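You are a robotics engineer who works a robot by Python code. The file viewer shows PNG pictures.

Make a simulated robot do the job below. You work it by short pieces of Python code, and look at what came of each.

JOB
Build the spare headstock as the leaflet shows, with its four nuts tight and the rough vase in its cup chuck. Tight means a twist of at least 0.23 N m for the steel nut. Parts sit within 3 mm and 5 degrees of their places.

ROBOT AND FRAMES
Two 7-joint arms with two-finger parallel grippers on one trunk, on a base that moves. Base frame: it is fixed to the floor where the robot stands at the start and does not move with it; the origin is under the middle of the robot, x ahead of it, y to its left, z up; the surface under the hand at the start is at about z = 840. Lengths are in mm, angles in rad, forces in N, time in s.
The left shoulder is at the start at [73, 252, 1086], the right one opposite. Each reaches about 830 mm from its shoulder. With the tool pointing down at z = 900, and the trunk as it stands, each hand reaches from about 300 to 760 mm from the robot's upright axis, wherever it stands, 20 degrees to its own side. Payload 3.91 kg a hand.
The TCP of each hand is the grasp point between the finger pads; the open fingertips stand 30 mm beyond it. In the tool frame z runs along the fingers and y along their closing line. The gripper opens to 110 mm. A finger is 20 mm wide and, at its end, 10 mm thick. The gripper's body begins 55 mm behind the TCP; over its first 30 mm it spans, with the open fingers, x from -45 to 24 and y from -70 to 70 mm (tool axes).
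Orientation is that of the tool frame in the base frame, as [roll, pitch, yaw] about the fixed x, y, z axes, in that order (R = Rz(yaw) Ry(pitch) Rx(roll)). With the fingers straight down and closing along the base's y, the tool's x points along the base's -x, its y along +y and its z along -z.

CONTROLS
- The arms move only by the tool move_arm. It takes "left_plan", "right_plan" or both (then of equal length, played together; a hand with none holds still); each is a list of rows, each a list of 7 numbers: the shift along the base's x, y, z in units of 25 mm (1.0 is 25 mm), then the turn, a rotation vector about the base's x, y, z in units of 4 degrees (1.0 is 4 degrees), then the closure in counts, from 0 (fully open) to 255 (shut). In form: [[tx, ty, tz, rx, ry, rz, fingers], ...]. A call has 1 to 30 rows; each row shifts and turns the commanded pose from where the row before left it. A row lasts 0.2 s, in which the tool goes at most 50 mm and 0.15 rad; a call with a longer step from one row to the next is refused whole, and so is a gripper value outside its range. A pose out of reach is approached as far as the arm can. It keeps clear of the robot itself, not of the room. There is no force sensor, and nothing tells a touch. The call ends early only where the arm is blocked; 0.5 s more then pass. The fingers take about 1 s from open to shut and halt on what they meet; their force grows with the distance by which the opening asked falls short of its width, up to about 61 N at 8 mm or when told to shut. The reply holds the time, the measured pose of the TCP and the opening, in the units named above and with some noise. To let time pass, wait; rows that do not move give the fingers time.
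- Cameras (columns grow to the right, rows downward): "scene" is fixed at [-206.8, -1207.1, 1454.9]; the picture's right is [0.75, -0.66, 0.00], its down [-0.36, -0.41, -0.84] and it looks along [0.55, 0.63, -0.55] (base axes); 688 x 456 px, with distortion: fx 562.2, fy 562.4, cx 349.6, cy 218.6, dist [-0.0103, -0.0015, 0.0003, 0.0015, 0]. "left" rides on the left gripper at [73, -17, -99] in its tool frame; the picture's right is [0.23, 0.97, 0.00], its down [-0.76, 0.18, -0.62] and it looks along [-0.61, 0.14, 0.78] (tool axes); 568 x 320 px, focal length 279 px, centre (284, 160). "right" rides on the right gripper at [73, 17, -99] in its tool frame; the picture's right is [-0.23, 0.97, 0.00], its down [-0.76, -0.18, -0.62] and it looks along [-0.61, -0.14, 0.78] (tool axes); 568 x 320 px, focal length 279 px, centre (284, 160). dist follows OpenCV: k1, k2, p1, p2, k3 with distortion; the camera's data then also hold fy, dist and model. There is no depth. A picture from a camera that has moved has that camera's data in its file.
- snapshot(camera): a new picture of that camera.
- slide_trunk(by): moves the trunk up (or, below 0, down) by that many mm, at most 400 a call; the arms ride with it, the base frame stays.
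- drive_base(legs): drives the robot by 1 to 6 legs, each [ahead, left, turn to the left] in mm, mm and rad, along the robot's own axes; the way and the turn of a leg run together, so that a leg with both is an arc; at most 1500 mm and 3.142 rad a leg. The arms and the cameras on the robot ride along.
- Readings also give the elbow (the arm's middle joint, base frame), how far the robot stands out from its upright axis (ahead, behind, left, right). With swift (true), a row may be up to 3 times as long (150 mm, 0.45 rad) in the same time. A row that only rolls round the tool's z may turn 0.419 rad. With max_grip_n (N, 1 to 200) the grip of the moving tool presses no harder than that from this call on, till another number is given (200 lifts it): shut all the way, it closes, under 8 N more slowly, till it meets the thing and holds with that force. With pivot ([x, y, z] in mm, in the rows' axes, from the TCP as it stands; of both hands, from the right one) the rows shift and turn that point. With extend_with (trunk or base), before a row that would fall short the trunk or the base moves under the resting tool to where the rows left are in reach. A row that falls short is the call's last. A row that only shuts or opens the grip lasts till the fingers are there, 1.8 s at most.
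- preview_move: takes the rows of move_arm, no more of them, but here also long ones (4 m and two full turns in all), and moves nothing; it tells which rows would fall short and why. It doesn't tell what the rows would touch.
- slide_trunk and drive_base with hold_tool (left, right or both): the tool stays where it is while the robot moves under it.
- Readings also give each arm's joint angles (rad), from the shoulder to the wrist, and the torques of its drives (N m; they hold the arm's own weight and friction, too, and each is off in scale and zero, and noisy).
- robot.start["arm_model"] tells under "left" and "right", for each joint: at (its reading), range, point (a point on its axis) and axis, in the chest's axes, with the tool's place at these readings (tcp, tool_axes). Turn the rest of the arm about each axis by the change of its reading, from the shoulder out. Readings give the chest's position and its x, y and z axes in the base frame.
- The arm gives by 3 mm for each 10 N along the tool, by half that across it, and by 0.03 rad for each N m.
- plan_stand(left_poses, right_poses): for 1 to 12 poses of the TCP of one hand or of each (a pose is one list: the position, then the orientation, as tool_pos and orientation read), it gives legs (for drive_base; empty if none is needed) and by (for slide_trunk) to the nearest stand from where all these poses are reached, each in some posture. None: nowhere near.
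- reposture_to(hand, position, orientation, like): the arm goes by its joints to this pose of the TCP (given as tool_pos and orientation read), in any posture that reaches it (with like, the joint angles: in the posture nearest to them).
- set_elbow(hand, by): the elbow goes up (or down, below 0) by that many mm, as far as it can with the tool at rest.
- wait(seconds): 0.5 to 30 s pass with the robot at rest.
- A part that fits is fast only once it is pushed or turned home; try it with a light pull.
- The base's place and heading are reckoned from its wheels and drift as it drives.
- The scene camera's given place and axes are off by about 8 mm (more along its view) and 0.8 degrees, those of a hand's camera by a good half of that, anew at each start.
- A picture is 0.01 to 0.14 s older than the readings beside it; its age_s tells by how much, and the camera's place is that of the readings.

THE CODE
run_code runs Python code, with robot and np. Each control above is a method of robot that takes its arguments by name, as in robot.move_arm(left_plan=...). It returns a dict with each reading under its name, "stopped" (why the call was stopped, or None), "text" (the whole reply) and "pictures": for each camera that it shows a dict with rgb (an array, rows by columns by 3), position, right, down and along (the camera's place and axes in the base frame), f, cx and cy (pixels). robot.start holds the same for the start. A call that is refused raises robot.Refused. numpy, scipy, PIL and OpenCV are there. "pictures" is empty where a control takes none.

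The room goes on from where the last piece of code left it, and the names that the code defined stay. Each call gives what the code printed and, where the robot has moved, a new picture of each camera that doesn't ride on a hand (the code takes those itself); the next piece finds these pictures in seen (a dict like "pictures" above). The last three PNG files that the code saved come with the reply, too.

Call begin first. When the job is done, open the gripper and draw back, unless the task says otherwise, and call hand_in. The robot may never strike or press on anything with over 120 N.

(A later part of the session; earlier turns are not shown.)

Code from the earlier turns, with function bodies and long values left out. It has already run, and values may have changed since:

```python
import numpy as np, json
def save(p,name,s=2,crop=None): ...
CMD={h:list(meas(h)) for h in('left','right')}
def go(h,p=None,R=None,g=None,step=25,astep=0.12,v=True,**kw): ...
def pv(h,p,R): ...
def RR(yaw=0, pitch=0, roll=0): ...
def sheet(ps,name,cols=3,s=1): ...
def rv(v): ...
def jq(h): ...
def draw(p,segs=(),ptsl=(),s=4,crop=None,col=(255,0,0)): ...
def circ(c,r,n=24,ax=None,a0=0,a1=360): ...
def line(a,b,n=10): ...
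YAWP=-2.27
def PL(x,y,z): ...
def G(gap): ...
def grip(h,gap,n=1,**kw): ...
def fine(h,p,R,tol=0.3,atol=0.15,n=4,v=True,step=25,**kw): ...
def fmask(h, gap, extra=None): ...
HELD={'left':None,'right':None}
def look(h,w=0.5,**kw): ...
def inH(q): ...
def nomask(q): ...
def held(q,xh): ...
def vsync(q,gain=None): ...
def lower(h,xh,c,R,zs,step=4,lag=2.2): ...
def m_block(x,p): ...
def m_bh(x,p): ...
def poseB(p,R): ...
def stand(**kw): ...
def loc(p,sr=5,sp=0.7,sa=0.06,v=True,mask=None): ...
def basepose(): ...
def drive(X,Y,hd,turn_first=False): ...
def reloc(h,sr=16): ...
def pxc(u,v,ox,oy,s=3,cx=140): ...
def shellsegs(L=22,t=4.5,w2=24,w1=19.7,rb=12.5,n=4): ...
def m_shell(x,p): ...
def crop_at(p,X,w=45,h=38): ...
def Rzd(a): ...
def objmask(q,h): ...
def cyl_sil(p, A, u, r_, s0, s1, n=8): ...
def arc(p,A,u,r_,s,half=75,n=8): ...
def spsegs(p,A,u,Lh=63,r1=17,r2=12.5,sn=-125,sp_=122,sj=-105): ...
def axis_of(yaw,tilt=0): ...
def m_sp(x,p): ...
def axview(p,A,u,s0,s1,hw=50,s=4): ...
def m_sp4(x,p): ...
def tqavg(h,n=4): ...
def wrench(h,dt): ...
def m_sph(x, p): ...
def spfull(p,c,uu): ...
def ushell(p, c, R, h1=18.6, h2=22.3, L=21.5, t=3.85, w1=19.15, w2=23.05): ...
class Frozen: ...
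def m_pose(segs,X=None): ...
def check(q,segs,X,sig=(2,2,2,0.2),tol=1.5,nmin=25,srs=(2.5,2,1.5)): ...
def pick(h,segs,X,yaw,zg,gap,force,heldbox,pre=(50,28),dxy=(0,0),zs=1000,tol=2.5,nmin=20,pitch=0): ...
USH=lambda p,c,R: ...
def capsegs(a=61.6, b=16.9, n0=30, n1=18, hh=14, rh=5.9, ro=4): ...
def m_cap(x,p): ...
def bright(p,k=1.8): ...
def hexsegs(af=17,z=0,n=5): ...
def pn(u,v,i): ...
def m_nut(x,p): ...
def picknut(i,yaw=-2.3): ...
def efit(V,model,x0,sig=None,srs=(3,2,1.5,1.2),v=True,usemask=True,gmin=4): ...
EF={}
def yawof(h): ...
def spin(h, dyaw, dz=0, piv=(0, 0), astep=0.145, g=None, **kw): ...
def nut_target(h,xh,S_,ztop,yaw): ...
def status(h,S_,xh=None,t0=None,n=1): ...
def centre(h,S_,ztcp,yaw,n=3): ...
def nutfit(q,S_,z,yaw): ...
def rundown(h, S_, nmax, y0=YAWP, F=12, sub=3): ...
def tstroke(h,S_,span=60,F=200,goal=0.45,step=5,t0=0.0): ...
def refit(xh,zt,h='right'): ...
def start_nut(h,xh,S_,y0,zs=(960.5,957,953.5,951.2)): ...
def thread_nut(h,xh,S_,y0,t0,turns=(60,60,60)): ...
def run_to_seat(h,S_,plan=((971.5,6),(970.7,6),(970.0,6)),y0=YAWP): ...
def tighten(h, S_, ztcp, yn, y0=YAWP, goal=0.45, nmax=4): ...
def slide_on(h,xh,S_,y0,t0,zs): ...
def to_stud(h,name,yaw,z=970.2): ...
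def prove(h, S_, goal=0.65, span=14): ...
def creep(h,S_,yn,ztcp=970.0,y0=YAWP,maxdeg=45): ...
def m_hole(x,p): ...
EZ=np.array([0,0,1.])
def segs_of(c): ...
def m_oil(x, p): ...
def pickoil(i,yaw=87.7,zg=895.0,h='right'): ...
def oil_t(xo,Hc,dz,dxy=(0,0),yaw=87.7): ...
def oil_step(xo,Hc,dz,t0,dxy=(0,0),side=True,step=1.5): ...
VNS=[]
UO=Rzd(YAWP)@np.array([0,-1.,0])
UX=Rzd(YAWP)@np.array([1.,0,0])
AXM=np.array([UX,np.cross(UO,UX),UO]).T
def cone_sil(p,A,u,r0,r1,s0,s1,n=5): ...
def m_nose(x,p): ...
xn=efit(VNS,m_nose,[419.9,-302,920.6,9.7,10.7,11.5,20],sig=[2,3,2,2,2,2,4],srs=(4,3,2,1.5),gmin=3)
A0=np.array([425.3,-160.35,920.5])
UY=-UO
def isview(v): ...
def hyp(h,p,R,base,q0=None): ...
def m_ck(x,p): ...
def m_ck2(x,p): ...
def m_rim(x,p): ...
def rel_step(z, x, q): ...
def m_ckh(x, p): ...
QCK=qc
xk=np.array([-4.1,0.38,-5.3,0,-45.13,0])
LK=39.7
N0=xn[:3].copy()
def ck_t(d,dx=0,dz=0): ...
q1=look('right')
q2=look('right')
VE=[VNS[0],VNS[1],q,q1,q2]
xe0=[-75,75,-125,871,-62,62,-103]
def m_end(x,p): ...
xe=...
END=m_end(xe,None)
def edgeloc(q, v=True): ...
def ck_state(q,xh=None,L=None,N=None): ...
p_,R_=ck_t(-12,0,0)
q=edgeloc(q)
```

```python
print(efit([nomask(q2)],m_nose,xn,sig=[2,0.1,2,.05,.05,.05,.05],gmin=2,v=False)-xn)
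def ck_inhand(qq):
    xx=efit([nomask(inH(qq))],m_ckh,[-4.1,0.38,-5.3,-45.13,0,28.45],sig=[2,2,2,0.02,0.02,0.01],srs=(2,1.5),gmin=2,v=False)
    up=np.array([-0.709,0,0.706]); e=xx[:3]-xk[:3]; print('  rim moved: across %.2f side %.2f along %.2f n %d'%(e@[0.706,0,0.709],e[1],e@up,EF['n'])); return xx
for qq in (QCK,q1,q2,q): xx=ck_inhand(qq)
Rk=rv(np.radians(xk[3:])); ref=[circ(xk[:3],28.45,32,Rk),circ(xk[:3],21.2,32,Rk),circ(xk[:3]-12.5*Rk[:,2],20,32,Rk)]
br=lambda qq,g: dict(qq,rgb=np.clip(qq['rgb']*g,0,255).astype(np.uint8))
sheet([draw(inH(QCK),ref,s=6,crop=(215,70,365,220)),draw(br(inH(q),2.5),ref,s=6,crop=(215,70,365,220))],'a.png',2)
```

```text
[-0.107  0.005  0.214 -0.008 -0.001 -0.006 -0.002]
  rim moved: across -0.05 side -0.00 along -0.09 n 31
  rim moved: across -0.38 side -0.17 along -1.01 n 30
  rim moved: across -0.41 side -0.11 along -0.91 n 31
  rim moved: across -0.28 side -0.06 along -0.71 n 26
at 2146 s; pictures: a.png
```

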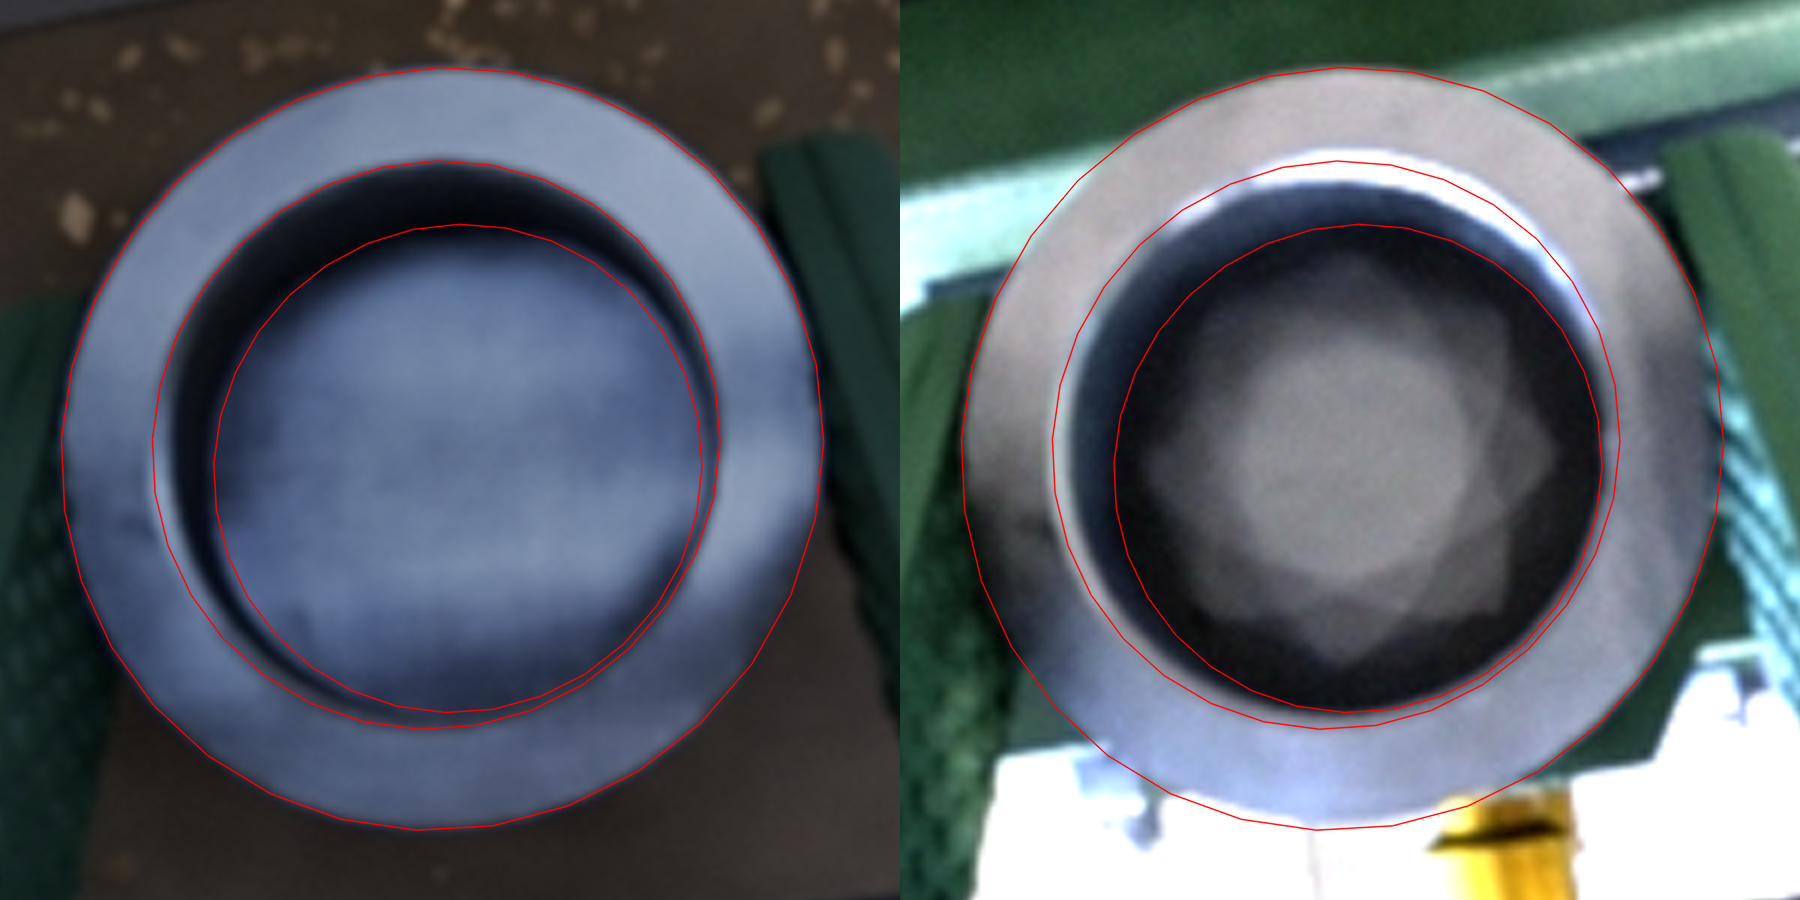

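```python
def loadT(t0,n=2,h='right'):
    w=wrench(h,tqavg(h,n)-t0); f=w[:3]; print('     load side %.1f up %.1f back %.1f'%(f@UX,f[2],f@UO),'moment',w[3:].round(2)); return w
q=look('right'); vsync(q)
p_,R_=ck_t(-4,0,-0.1); q=fine('right',p_,R_,n=5,tol=0.35,atol=0.3,step=3); ck_state(q)
t0=tqavg('right',4)
for d in (-1,2,5,8):
    p_,R_=ck_t(d,0,-0.1); go('right',p_,R_,step=1.5,v=False); w=loadT(t0); q=look('right',w=0,v=False); print(d); s=ck_state(q)
    if d-s[2]>2 or w[:3]@UO>7: print('HELD UP'); break
```

```text
loc right n 16 med 0.26 d [ 0.65  0.67  0.01  0.01  0.04 -0.02] sd [0.15 0.13 0.11] tcp [ 418.06 -349.83  926.54] vs cmd [0.94 1.92 0.38] [-0.21  0.04  0.2 ]
 fine right n 18 sd [0.13 0.11 0.09] err [ 0.37 -0.23  0.73] [ 0.21 -0.06  0.2 ] read [-0.  -2.2  0.5]
 fine right n 16 sd [0.15 0.12 0.1 ] err [ 0.35 -0.04 -0.01] [ 0.01  0.01 -0.29] read [-1.8 -1.6 -1.5]
 fine right n 16 sd [0.15 0.14 0.12] err [ 0.57  0.31 -0.18] [ 0.02  0.01 -0.32] read [-1.7 -1.6 -1.4]
 fine right n 18 sd [0.14 0.13 0.1 ] err [-0.27  0.44  0.12] [-0.02 -0.02  0.14] read [-2.3 -1.7  0. ]
 fine right n 15 sd [0.15 0.13 0.11] err [-0.57 -0.43 -0.7 ] [-0.08 -0.03  0.17] read [-2.6 -1.6 -0.3]
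  n 15 tip: side -0.67 up -0.86 depth -4.46 tilt [0.17 0.08] lag [-0.28 -0.21 -0.35] gap 55.0
     load side 0.8 up -0.1 back -0.9 moment [-0.12  0.12  0.14]
-1
  n 15 tip: side 0.97 up -0.47 depth -1.45 tilt [0.24 0.09] lag [ 1.13 -0.48 -0.31] gap 55.0
     load side 0.2 up 0.1 back 0.8 moment [0.15 0.05 0.14]
2
  n 16 tip: side 0.95 up -0.26 depth 1.86 tilt [0.25 0.07] lag [ 1.13 -0.18 -0.12] gap 55.0
     load side 0.8 up 2.7 back 0.1 moment [0.18 0.07 0.12]
5
  n 14 tip: side -0.19 up 0.55 depth 5.56 tilt [ 0.15 -0.08] lag [-0.07  0.56  0.59] gap 55.0
     load side 1.2 up 2.6 back 0.4 moment [0.19 0.02 0.04]
8
  n 12 tip: side -0.01 up 0.35 depth 8.31 tilt [ 0.17 -0.15] lag [0.12 0.29 0.35] gap 55.0
at 2162 s; pictures: scene
```

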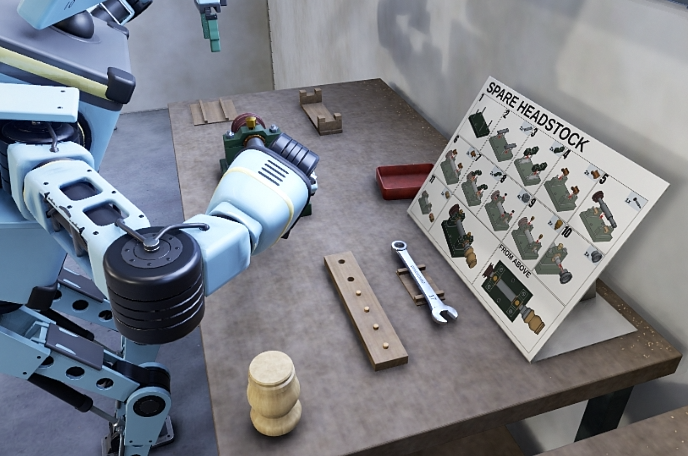

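```python
for d in (12,15,17.5,19.5,21,22.5):
    p_,R_=ck_t(d,0,0.3); go('right',p_,R_,step=1.5,v=False); w=loadT(t0); q=look('right',w=0,v=False); print(d); s=ck_state(q)
    if d-s[2]>2.5 or w[:3]@UO>10: print('HELD UP'); break
save(q,'a.png',2)
```

```text
load side 0.0 up 0.0 back 0.4 moment [0.05 0.06 0.08]
12
  n 11 tip: side 0.23 up 0.76 depth 11.04 tilt [0.23 0.06] lag [ 0.35 -0.97  0.5 ] gap 55.0
     load side 0.4 up 0.1 back 0.5 moment [0.07 0.12 0.12]
15
  n 12 tip: side -0.33 up 0.94 depth 15.16 tilt [0.19 0.08] lag [-0.2   0.18  0.7 ] gap 55.0
     load side 1.2 up 0.5 back 0.9 moment [0.13 0.12 0.11]
17.5
  n 7 tip: side -0.36 up 0.73 depth 17.69 tilt [0.18 0.06] lag [-0.23  0.21  0.47] gap 55.0
     load side 0.0 up -0.1 back 0.7 moment [0.19 0.1  0.11]
19.5
  n 9 tip: side 0.23 up 0.72 depth 19.19 tilt [0.21 0.02] lag [ 0.36 -0.32  0.44] gap 55.0
     load side 1.0 up 2.5 back 4.3 moment [ 0.12  0.17 -0.03]
21
  n 8 tip: side -0.04 up 0.97 depth 19.69 tilt [-0.3   0.14] lag [-0.31 -1.28  0.76] gap 55.0
     load side 0.4 up 2.6 back 6.7 moment [ 0.09  0.12 -0.07]
22.5
  n 8 tip: side -0.06 up 1.01 depth 19.67 tilt [-0.28  0.13] lag [-0.37 -2.8   0.8 ] gap 55.0
HELD UP
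at 2177 s; pictures: scene, a.png
```

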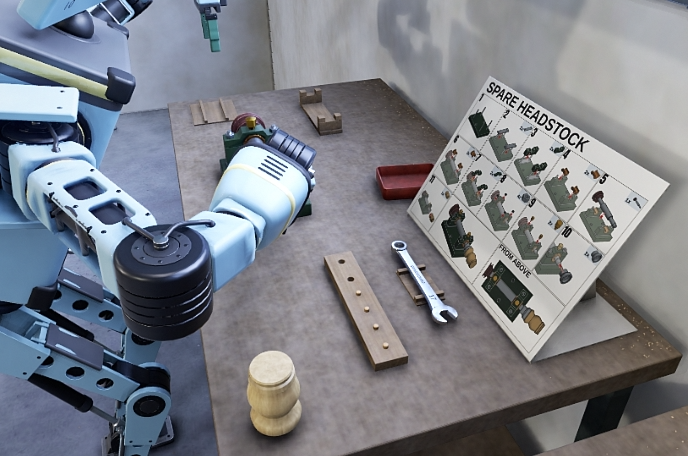

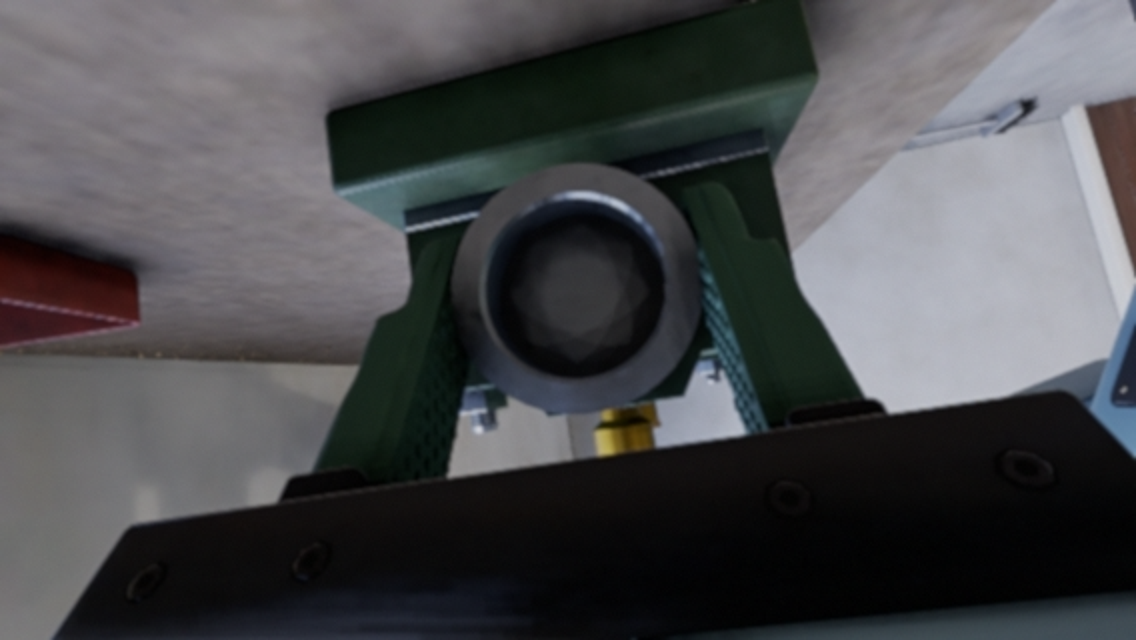

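```python
for d in (24,20,17.5,16.5):
    p_,R_=ck_t(d,0,0.5); go('right',p_,R_,step=1.5,v=False); w=loadT(t0); q=look('right',w=0,v=False); print(d); s=ck_state(q)
```

```text
load side 1.0 up 2.4 back 12.0 moment [0.1  0.24 0.15]
24
  n 8 tip: side -0.01 up 0.94 depth 19.82 tilt [-0.21  0.14] lag [-0.32 -4.16  0.54] gap 55.0
     load side 2.9 up 3.0 back 1.1 moment [ 0.08  0.12 -0.06]
20
  n 8 tip: side -0.05 up 1.00 depth 19.73 tilt [-0.23  0.1 ] lag [-0.23 -0.25  0.58] gap 55.0
     load side 1.9 up 3.3 back -2.5 moment [ 0.28  0.01 -0.2 ]
17.5
  n 8 tip: side 0.05 up 1.01 depth 19.13 tilt [-0.21  0.09] lag [-0.04  1.64  0.57] gap 55.0
     load side 2.3 up 1.2 back -3.4 moment [ 0.2   0.06 -0.15]
16.5
  n 9 tip: side 0.14 up 0.95 depth 18.75 tilt [-0.23  0.09] lag [0.07 2.26 0.51] gap 55.0
at 2189 s; pictures: scene
```

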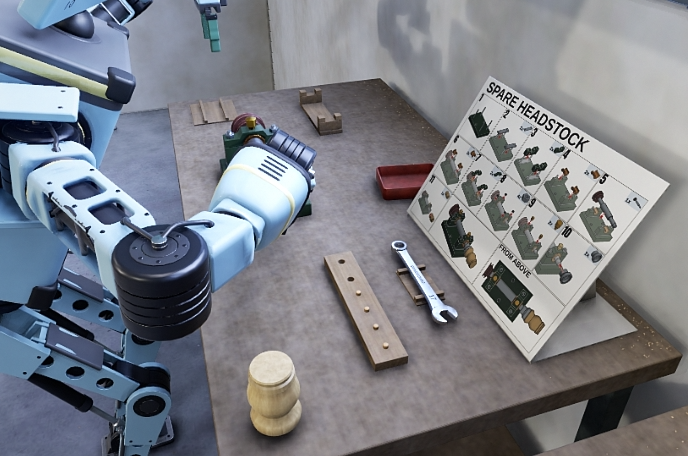

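```python
c=A0+121*UY+Rzd(YAWP)@np.array([15,17,0])
go('left',[c[0],c[1],1040],RR(-2.3),step=25); ql=look('left'); vsync(ql); print('cam s',(ql['position']-A0)@UY)
def pulley_s(ql):
    x=efit([ql],lambda x,p:[arc(p,A0,UY,29,x[0],70,14)],[121],sig=[3],srs=(3,2,1.5),gmin=3,v=False); return x[0]
IM=[]
for d in (16.5,23,19.5,16.5,14.5):
    p_,R_=ck_t(d,0,0.6); go('right',p_,R_,step=1.5,v=False); w=loadT(t0); q=look('right',w=0,v=False); print(d); s=ck_state(q)
    ql=look('left',w=0,v=False); print('     pulley face at %.2f'%pulley_s(ql),EF['n']); IM.append(axview(ql,A0,UY,50,150,hw=30,s=6))
sheet(IM,'a.png',3)
```

```text
left at [ 445.937  -22.252 1041.6  ] err [0.2 0.8 1.6] [-0.  -0.3  0.1] gap 110.1
loc left n 191 med 0.12 d [ 0.2   0.59 -0.43 -0.02  0.05 -0.03] sd [0.14 0.08 0.15] tcp [ 446.72  -21.53 1041.5 ] vs cmd [0.97 1.53 1.5 ] [ 0.04 -0.19  0.16]
cam s 124.14216260698112
     load side -1.5 up 1.0 back -3.9 moment [ 0.44 -0.13 -0.39]
16.5
  n 8 tip: side 0.17 up 1.05 depth 18.61 tilt [-0.28  0.09] lag [0.06 2.12 0.51] gap 54.7
     pulley face at 120.18 11
     load side 1.3 up 2.3 back 7.9 moment [ 0.26  0.08 -0.06]
23
  n 8 tip: side 0.18 up 0.98 depth 19.80 tilt [-0.31  0.06] lag [-0.16 -3.19  0.43] gap 54.7
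     pulley face at 121.37 11
     load side 2.5 up 2.9 back 0.3 moment [ 0.29 -0.01 -0.2 ]
19.5
  n 8 tip: side -0.05 up 0.99 depth 19.70 tilt [-0.3   0.06] lag [-0.27  0.22  0.43] gap 54.7
     pulley face at 121.32 11
     load side 1.6 up 2.8 back -4.2 moment [ 0.35 -0.1  -0.38]
16.5
  n 9 tip: side 0.35 up 0.96 depth 18.74 tilt [-0.25 -0.  ] lag [0.26 2.23 0.36] gap 54.7
     pulley face at 120.29 11
     load side 1.1 up 3.1 back -9.6 moment [ 0.36 -0.14 -0.49]
14.5
  n 10 tip: side 0.12 up 1.06 depth 18.62 tilt [-0.34 -0.16] lag [0.02 4.1  0.35] gap 54.7
     pulley face at 120.13 11
at 2214 s; pictures: scene, a.png
```

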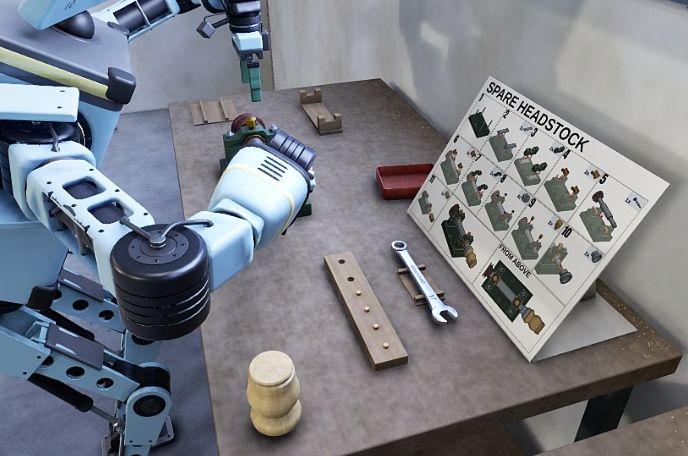

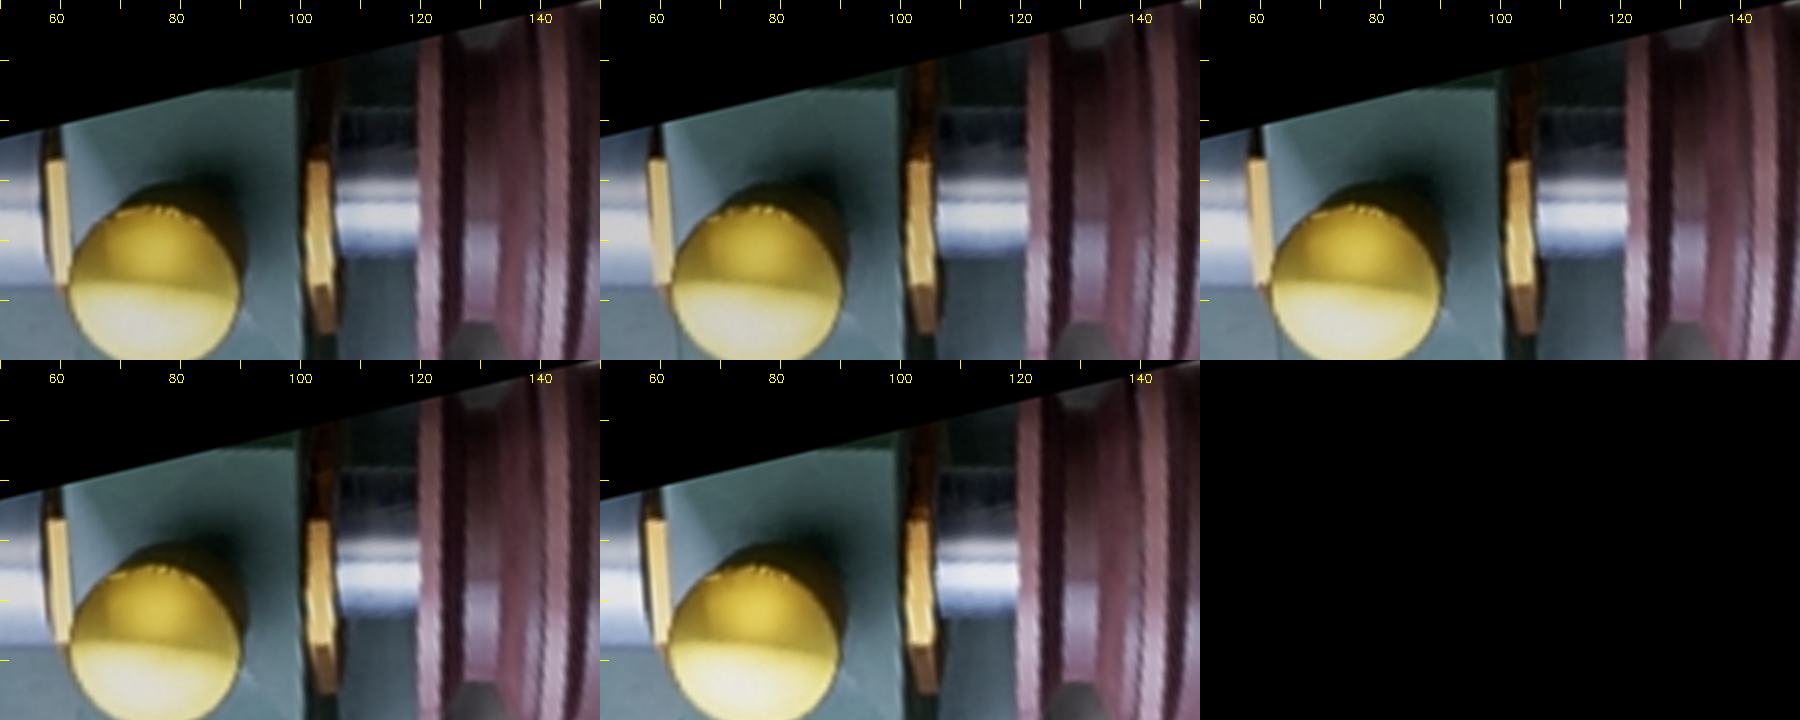

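```python
p_,R_=ck_t(18.7,0,0.8); go('right',p_,R_,step=1.5,v=False); w=loadT(t0)
grip('right',90); HELD['right']=None
p,R=CMD['right']; go('right',p+25*UO+[0,0,25],R,step=6,v=False)
VCU=[]
q=look('right'); VCU.append(q)
go('left',[430,200,1080],RR(0),step=30,v=False)
for pos,yaw,pit in (((416,-390,985),87.7,30),((416,-400,1010),87.7,5),((440,-380,1010),45,0),((440,-325,1030),-2.3,0)):
    go('right',pos,RR(yaw,pit),g=G(110),step=20,v=False); q=look('right'); vsync(q); VCU.append(q)
def m_cup(x,p):
    A=np.array(x[:3]); S=[]
    if (p['position']-A)@UO>30: S+=[circ(A,x[3],32,AXM)]
    else: S+=[arc(p,A,UO,x[3],0,75,12)]
    S+=cone_sil(p,A,UO,x[3],x[3],-2,-10,2)
    return S
C0=N0+(LK-18.7)*UO+[0,0,0.5]
xu=efit(VCU,m_cup,list(C0)+[28.2],sig=[2,2,2,1],srs=(3,2,1.5),gmin=2); print(C0)
sheet([draw(q,m_cup(xu,q),s=4,crop=crop_at(q,C0,80,65)) for q in VCU],'a.png',3)
```

```text
load side -0.0 up -0.6 back -0.3 moment [ 0.4   0.04 -0.15]
right gap 89.8
loc right n 12 med 0.16 d [ 1.54  0.65  0.09 -0.03 -0.1   0.03] sd [0.2  0.14 0.13] tcp [ 416.55 -346.18  952.34] vs cmd [-0.79 -0.12  0.37] [0.02 0.05 0.25]
loc right n 59 med 0.22 d [-0.32  0.35  1.06  0.12 -0.03  0.1 ] sd [0.11 0.1  0.09] tcp [ 414.4  -390.27  984.68] vs cmd [-1.6  -0.27 -0.32] [ 0.01 -0.06  0.16]
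loc right n 136 med 0.17 d [ 1.17  0.88  1.77  0.07 -0.06  0.04] sd [0.09 0.08 0.08] tcp [ 415.13 -400.2  1010.11] vs cmd [-0.87 -0.2   0.11] [0.08 0.08 0.12]
loc right n 73 med 0.22 d [-0.34  1.05  0.5  -0.    0.01  0.05] sd [0.14 0.16 0.16] tcp [ 440.63 -380.42 1010.31] vs cmd [ 0.63 -0.42  0.31] [-0.26  0.02 -0.23]
loc right n 134 med 0.19 d [ 0.42 -0.17 -0.2  -0.03  0.02  0.12] sd [0.11 0.08 0.06] tcp [ 439.93 -324.55 1030.27] vs cmd [-0.07  0.45  0.27] [-0.12 -0.17 -0.01]
fit [ 417.93  -320.777  920.217   28.207] 
  sd [0.038 0.068 0.062 0.031] n 143 med px 0.24
[ 417.99  -320.231  920.014]
at 2232 s; pictures: scene, a.png
```

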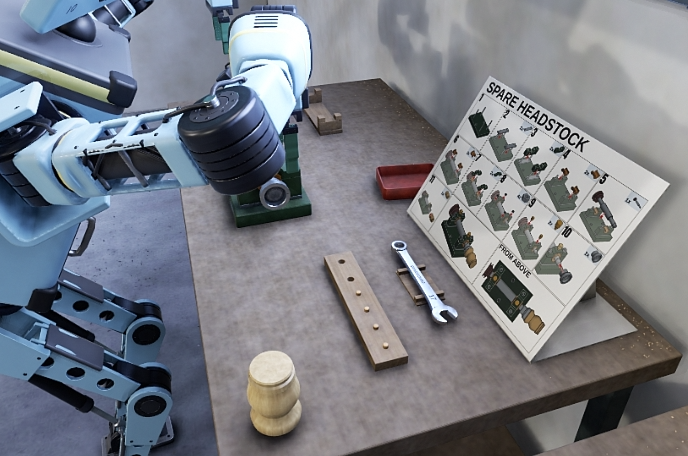

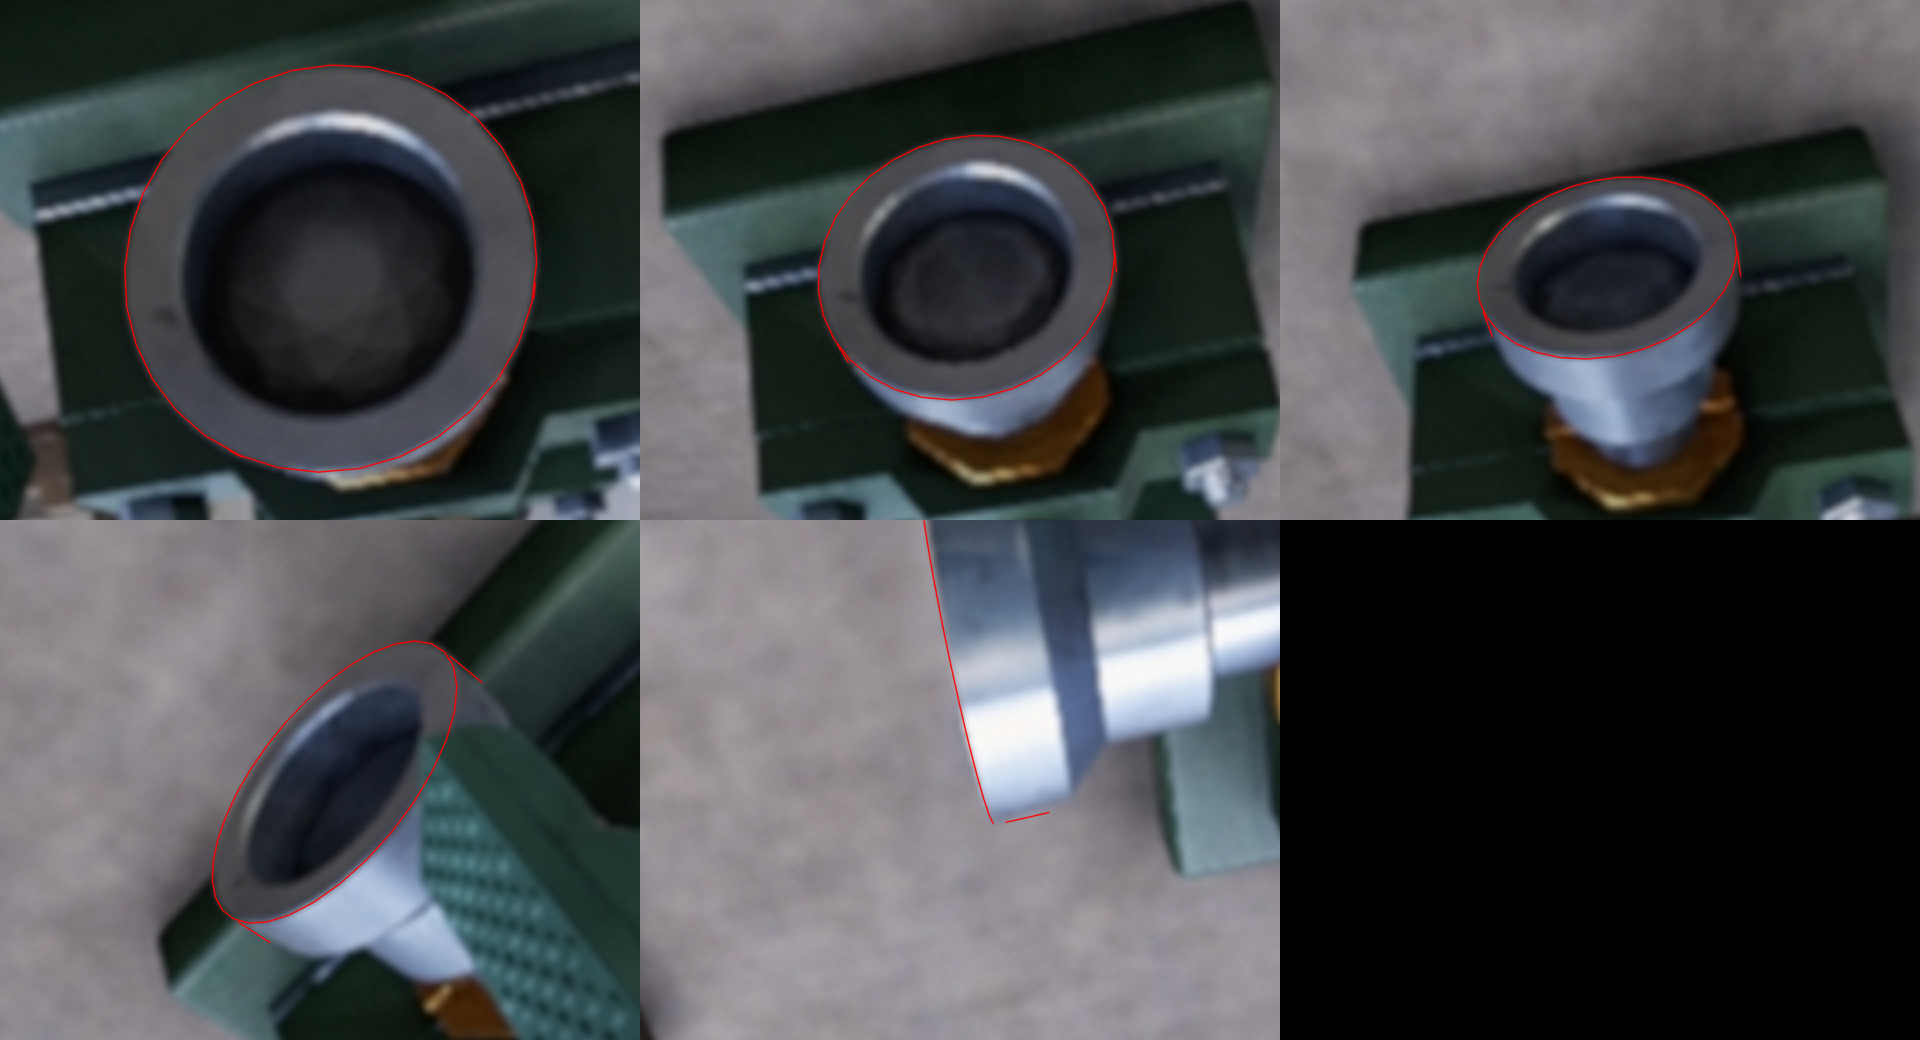

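```python
C0=xu[:3].copy()
VV_=[]
go('right',[400,-560,1050],RR(-45),step=30,v=False)
for pos,yaw,pit in (((320,-690,1020),-80,0),((345,-660,945),-95,25),((370,-700,1020),-45,0)):
    o=pv('right',pos,RR(yaw,pit))
    if not o.startswith('every'): print(pos,o[:200]); continue
    go('right',pos,RR(yaw,pit),step=20,v=False); q=look('right'); 
    if q['n']>25: vsync(q)
    VV_.append(q)
sheet([draw(q,s=1.6) for q in VV_],'a.png',2)
```

```text
loc right n 35 med 0.31 d [ 1.19 -0.15  0.41 -0.   -0.03 -0.02] sd [0.17 0.19 0.23] tcp [ 319.08 -688.81 1020.32] vs cmd [-0.92  1.19  0.32] [ 0.07  0.09 -0.04]
loc right n 29 med 0.26 d [ 0.35  1.   -0.47  0.02 -0.   -0.03] sd [0.13 0.13 0.13] tcp [ 345.64 -660.39  945.85] vs cmd [ 0.64 -0.39  0.85] [ 0.2  -0.24  0.17]
loc right n 35 med 0.24 d [ 2.01 -0.15  0.07  0.02 -0.09 -0.03] sd [0.17 0.19 0.22] tcp [ 370.14 -701.07 1019.97] vs cmd [ 0.14 -1.07 -0.03] [-0.04 -0.13 -0.02]
at 2241 s; pictures: scene, a.png
```

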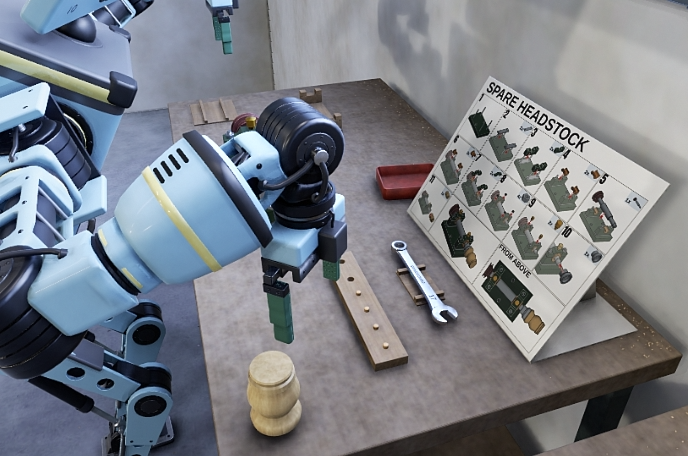

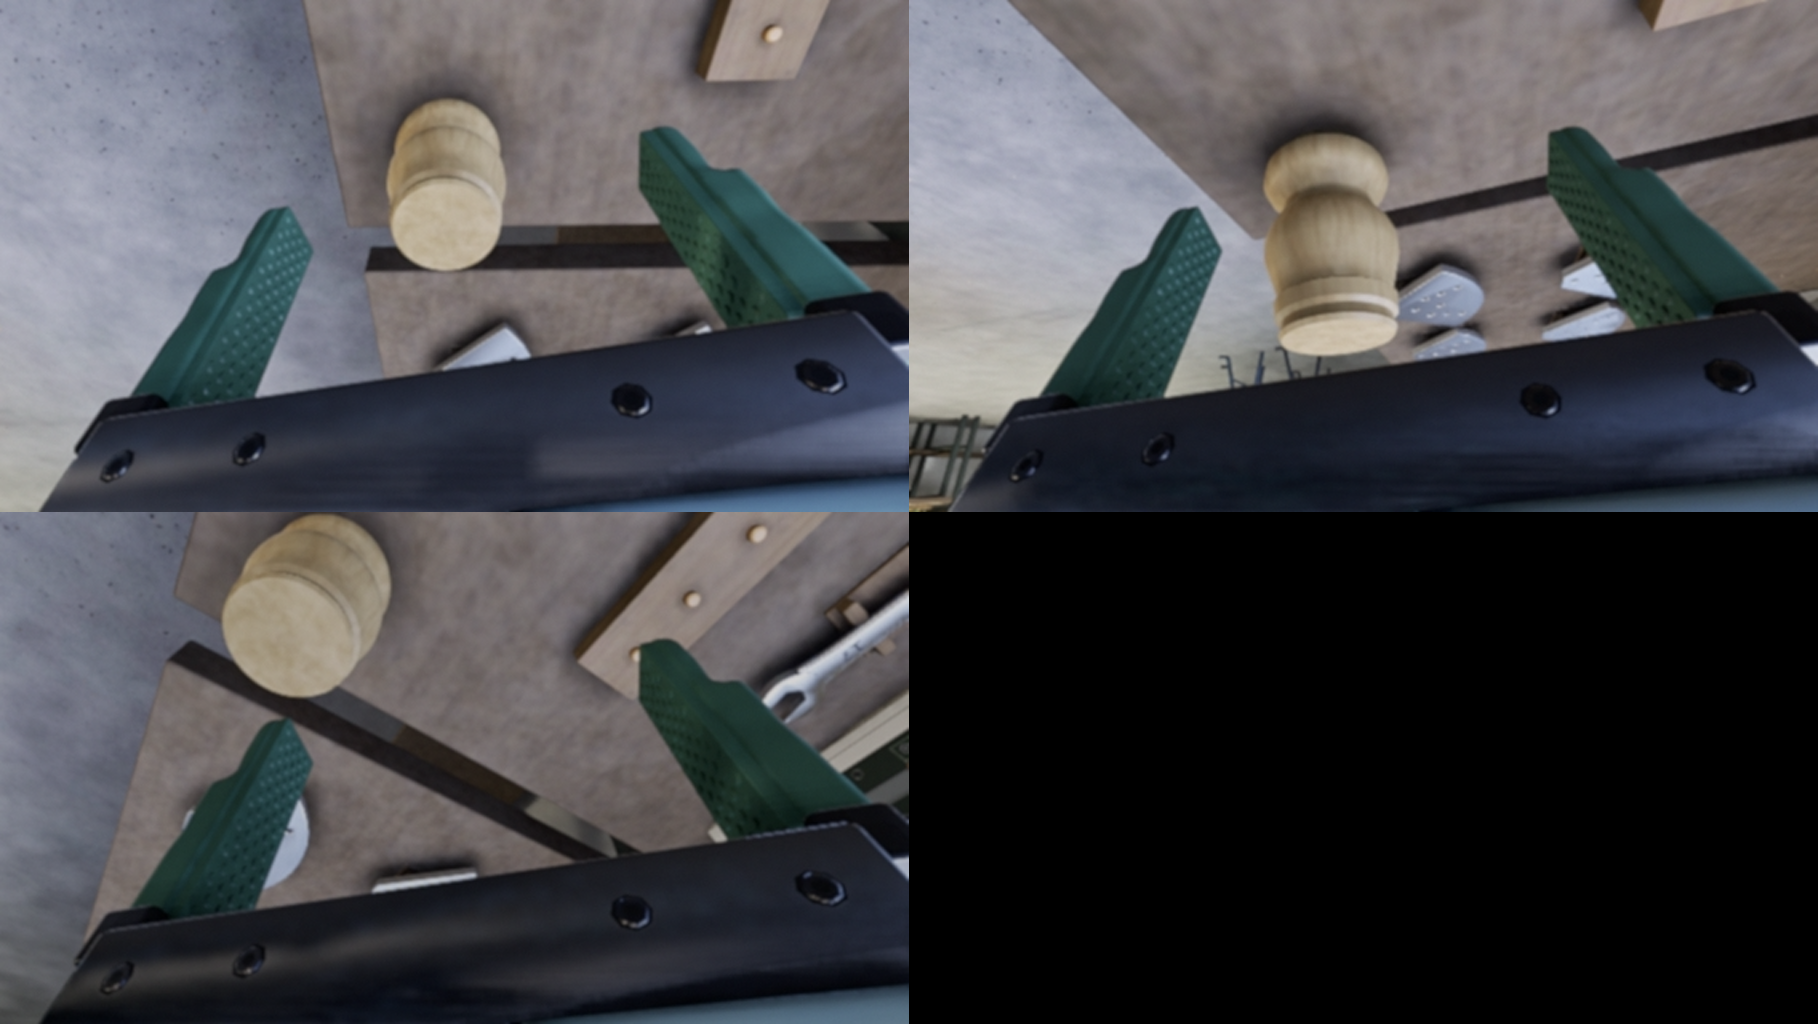

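```python
def m_top(x,p): return [circ([x[0],x[1],x[2]],x[3],32)]
xv=efit(VV_,m_top,[313,-734,943,26.5],sig=[6,6,6,3],srs=(6,4,2.5,1.5),gmin=3)
for pos,yaw,pit in (((335,-660,915),-100,38),((330,-670,915),-90,35),((345,-665,915),-110,35)):
    o=pv('right',pos,RR(yaw,pit)); print(pos,o[:200])
    if o.startswith('every'): break
if o.startswith('every'):
    go('right',(345,-650,990),RR(-95,20),step=20,v=False)
    go('right',pos,RR(yaw,pit),step=15,v=False); q=look('right'); VV_.append(q)
    go('right',(345,-650,990),RR(-95,10),step=20,v=False)
AV=np.array([xv[0],xv[1],841.])
sheet([draw(qq,m_top(xv,qq),s=4,crop=crop_at(qq,AV+[0,0,60],65,80)) for qq in VV_],'a.png',4,0.9)
save(axview(VV_[-1],AV,EZ,-15,120,hw=45,s=10),'b.png',1)
```

```text
fit [ 310.447 -734.926  941.603   26.317] 
  sd [0.062 0.092 0.088 0.042] n 71 med px 0.21
(335, -660, 915) every row is in reach
loc right n 26 med 0.34 d [ 0.48  1.59  0.58 -0.02 -0.08 -0.02] sd [0.1  0.11 0.09] tcp [ 334.16 -659.44  915.37] vs cmd [-0.84  0.56  0.37] [ 0.24 -0.38 -0.11]
at 2247 s; pictures: scene, a.png, b.png
```

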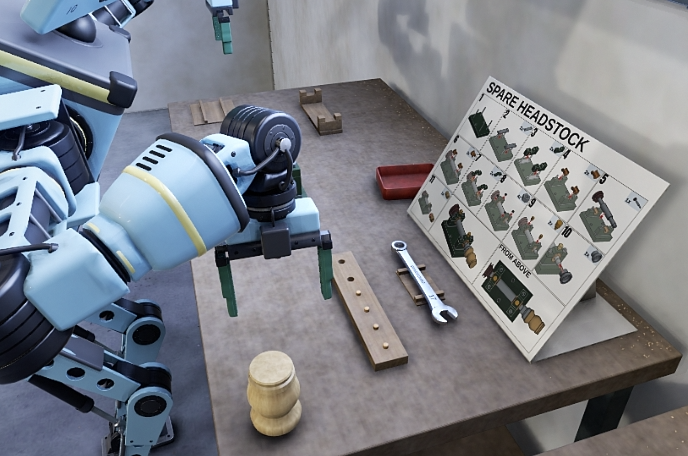

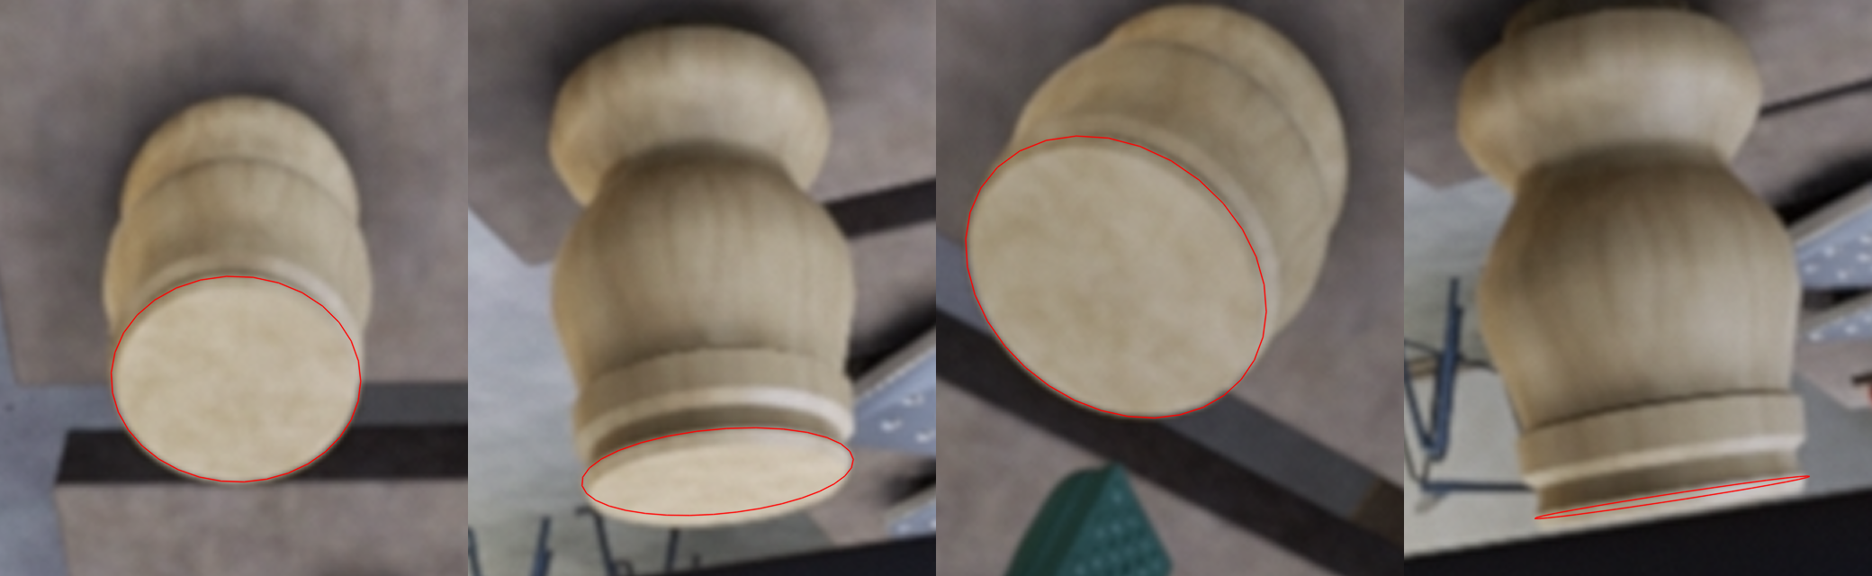

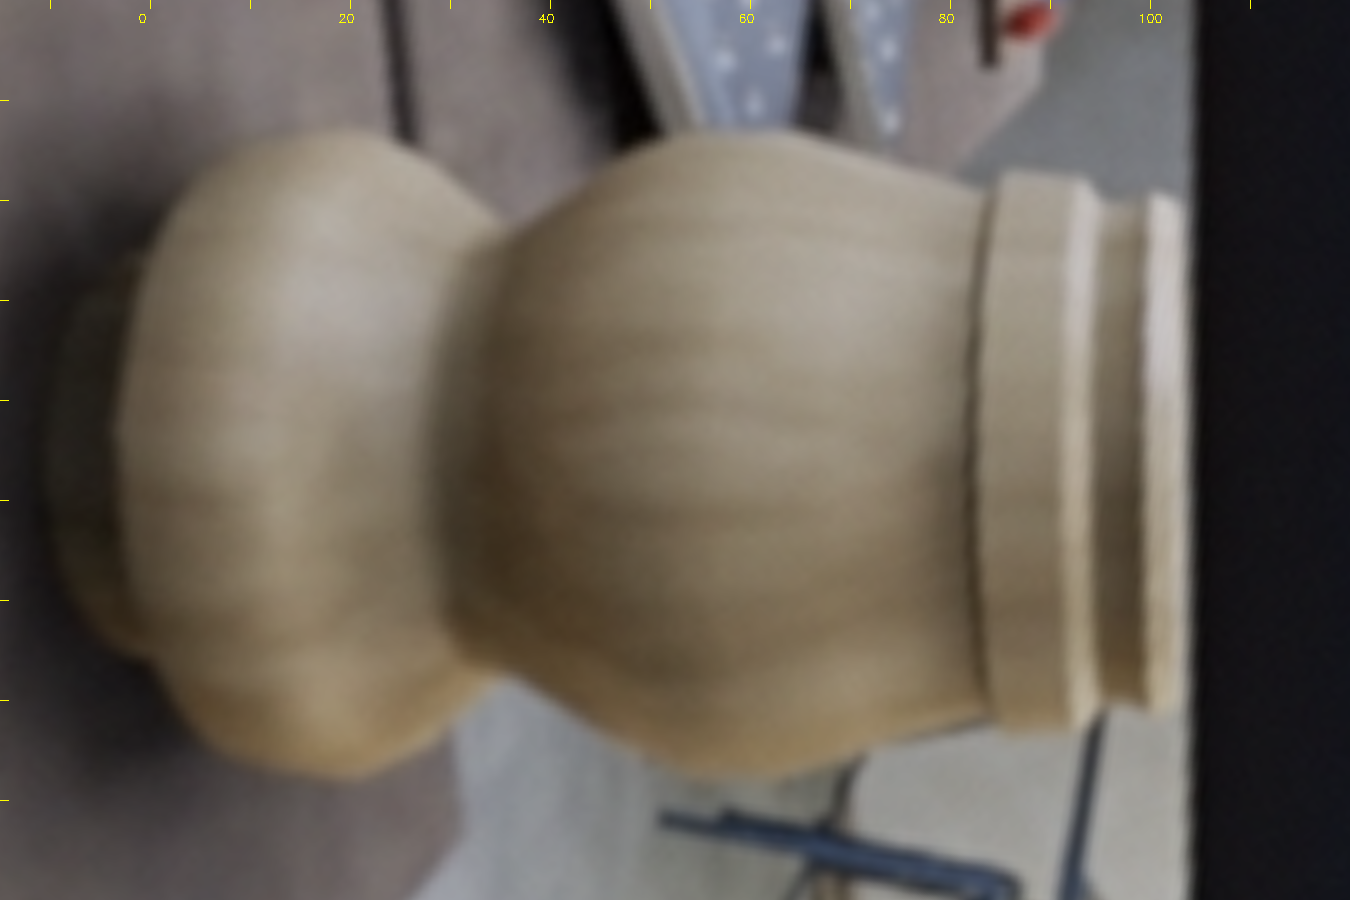

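```python
VVS=VV_
go('right',(350,-660,1040),RR(-60,0),g=G(100),step=20,v=False)
spin('right',150,0)
RP=RR(90,-45); ZG=841+59+7
print(pv('right',(310.4,-728,1010),RP)); print(pv('right',(310.4,-728,ZG),RP))
go('right',(310.4,-728,1010),RP,step=20); print(jq('right'))
q=look('right')
if q['n']>25: vsync(q)
x=efit([q],m_top,[310.4,-735,942.5,26],sig=[3,3,0.05,2],srs=(4,3,2,1.5),gmin=3)
save(draw(q,m_top(x,q),s=3),'a.png',1)
```

```text
every row is in reach
every row is in reach
right at [ 311.622 -727.793 1010.   ] err [1.2 0.2 0. ] [-0.3  0.1 -0.3] gap 100.2
[ 1.819  1.799 -1.126  2.306  0.99  -1.997 -1.239]
loc right n 18 med 0.42 d [ 0.53  0.18 -0.69  0.01  0.01  0.02] sd [0.16 0.22 0.37] tcp [ 311.94 -726.6  1009.91] vs cmd [ 1.54  1.4  -0.09] [-0.33 -0.04 -0.38]
fit [ 310.452 -734.088  942.5     25.323] 
  sd [0.079 0.066 0.05  0.051] n 30 med px 0.11
at 2256 s; pictures: scene, a.png
```

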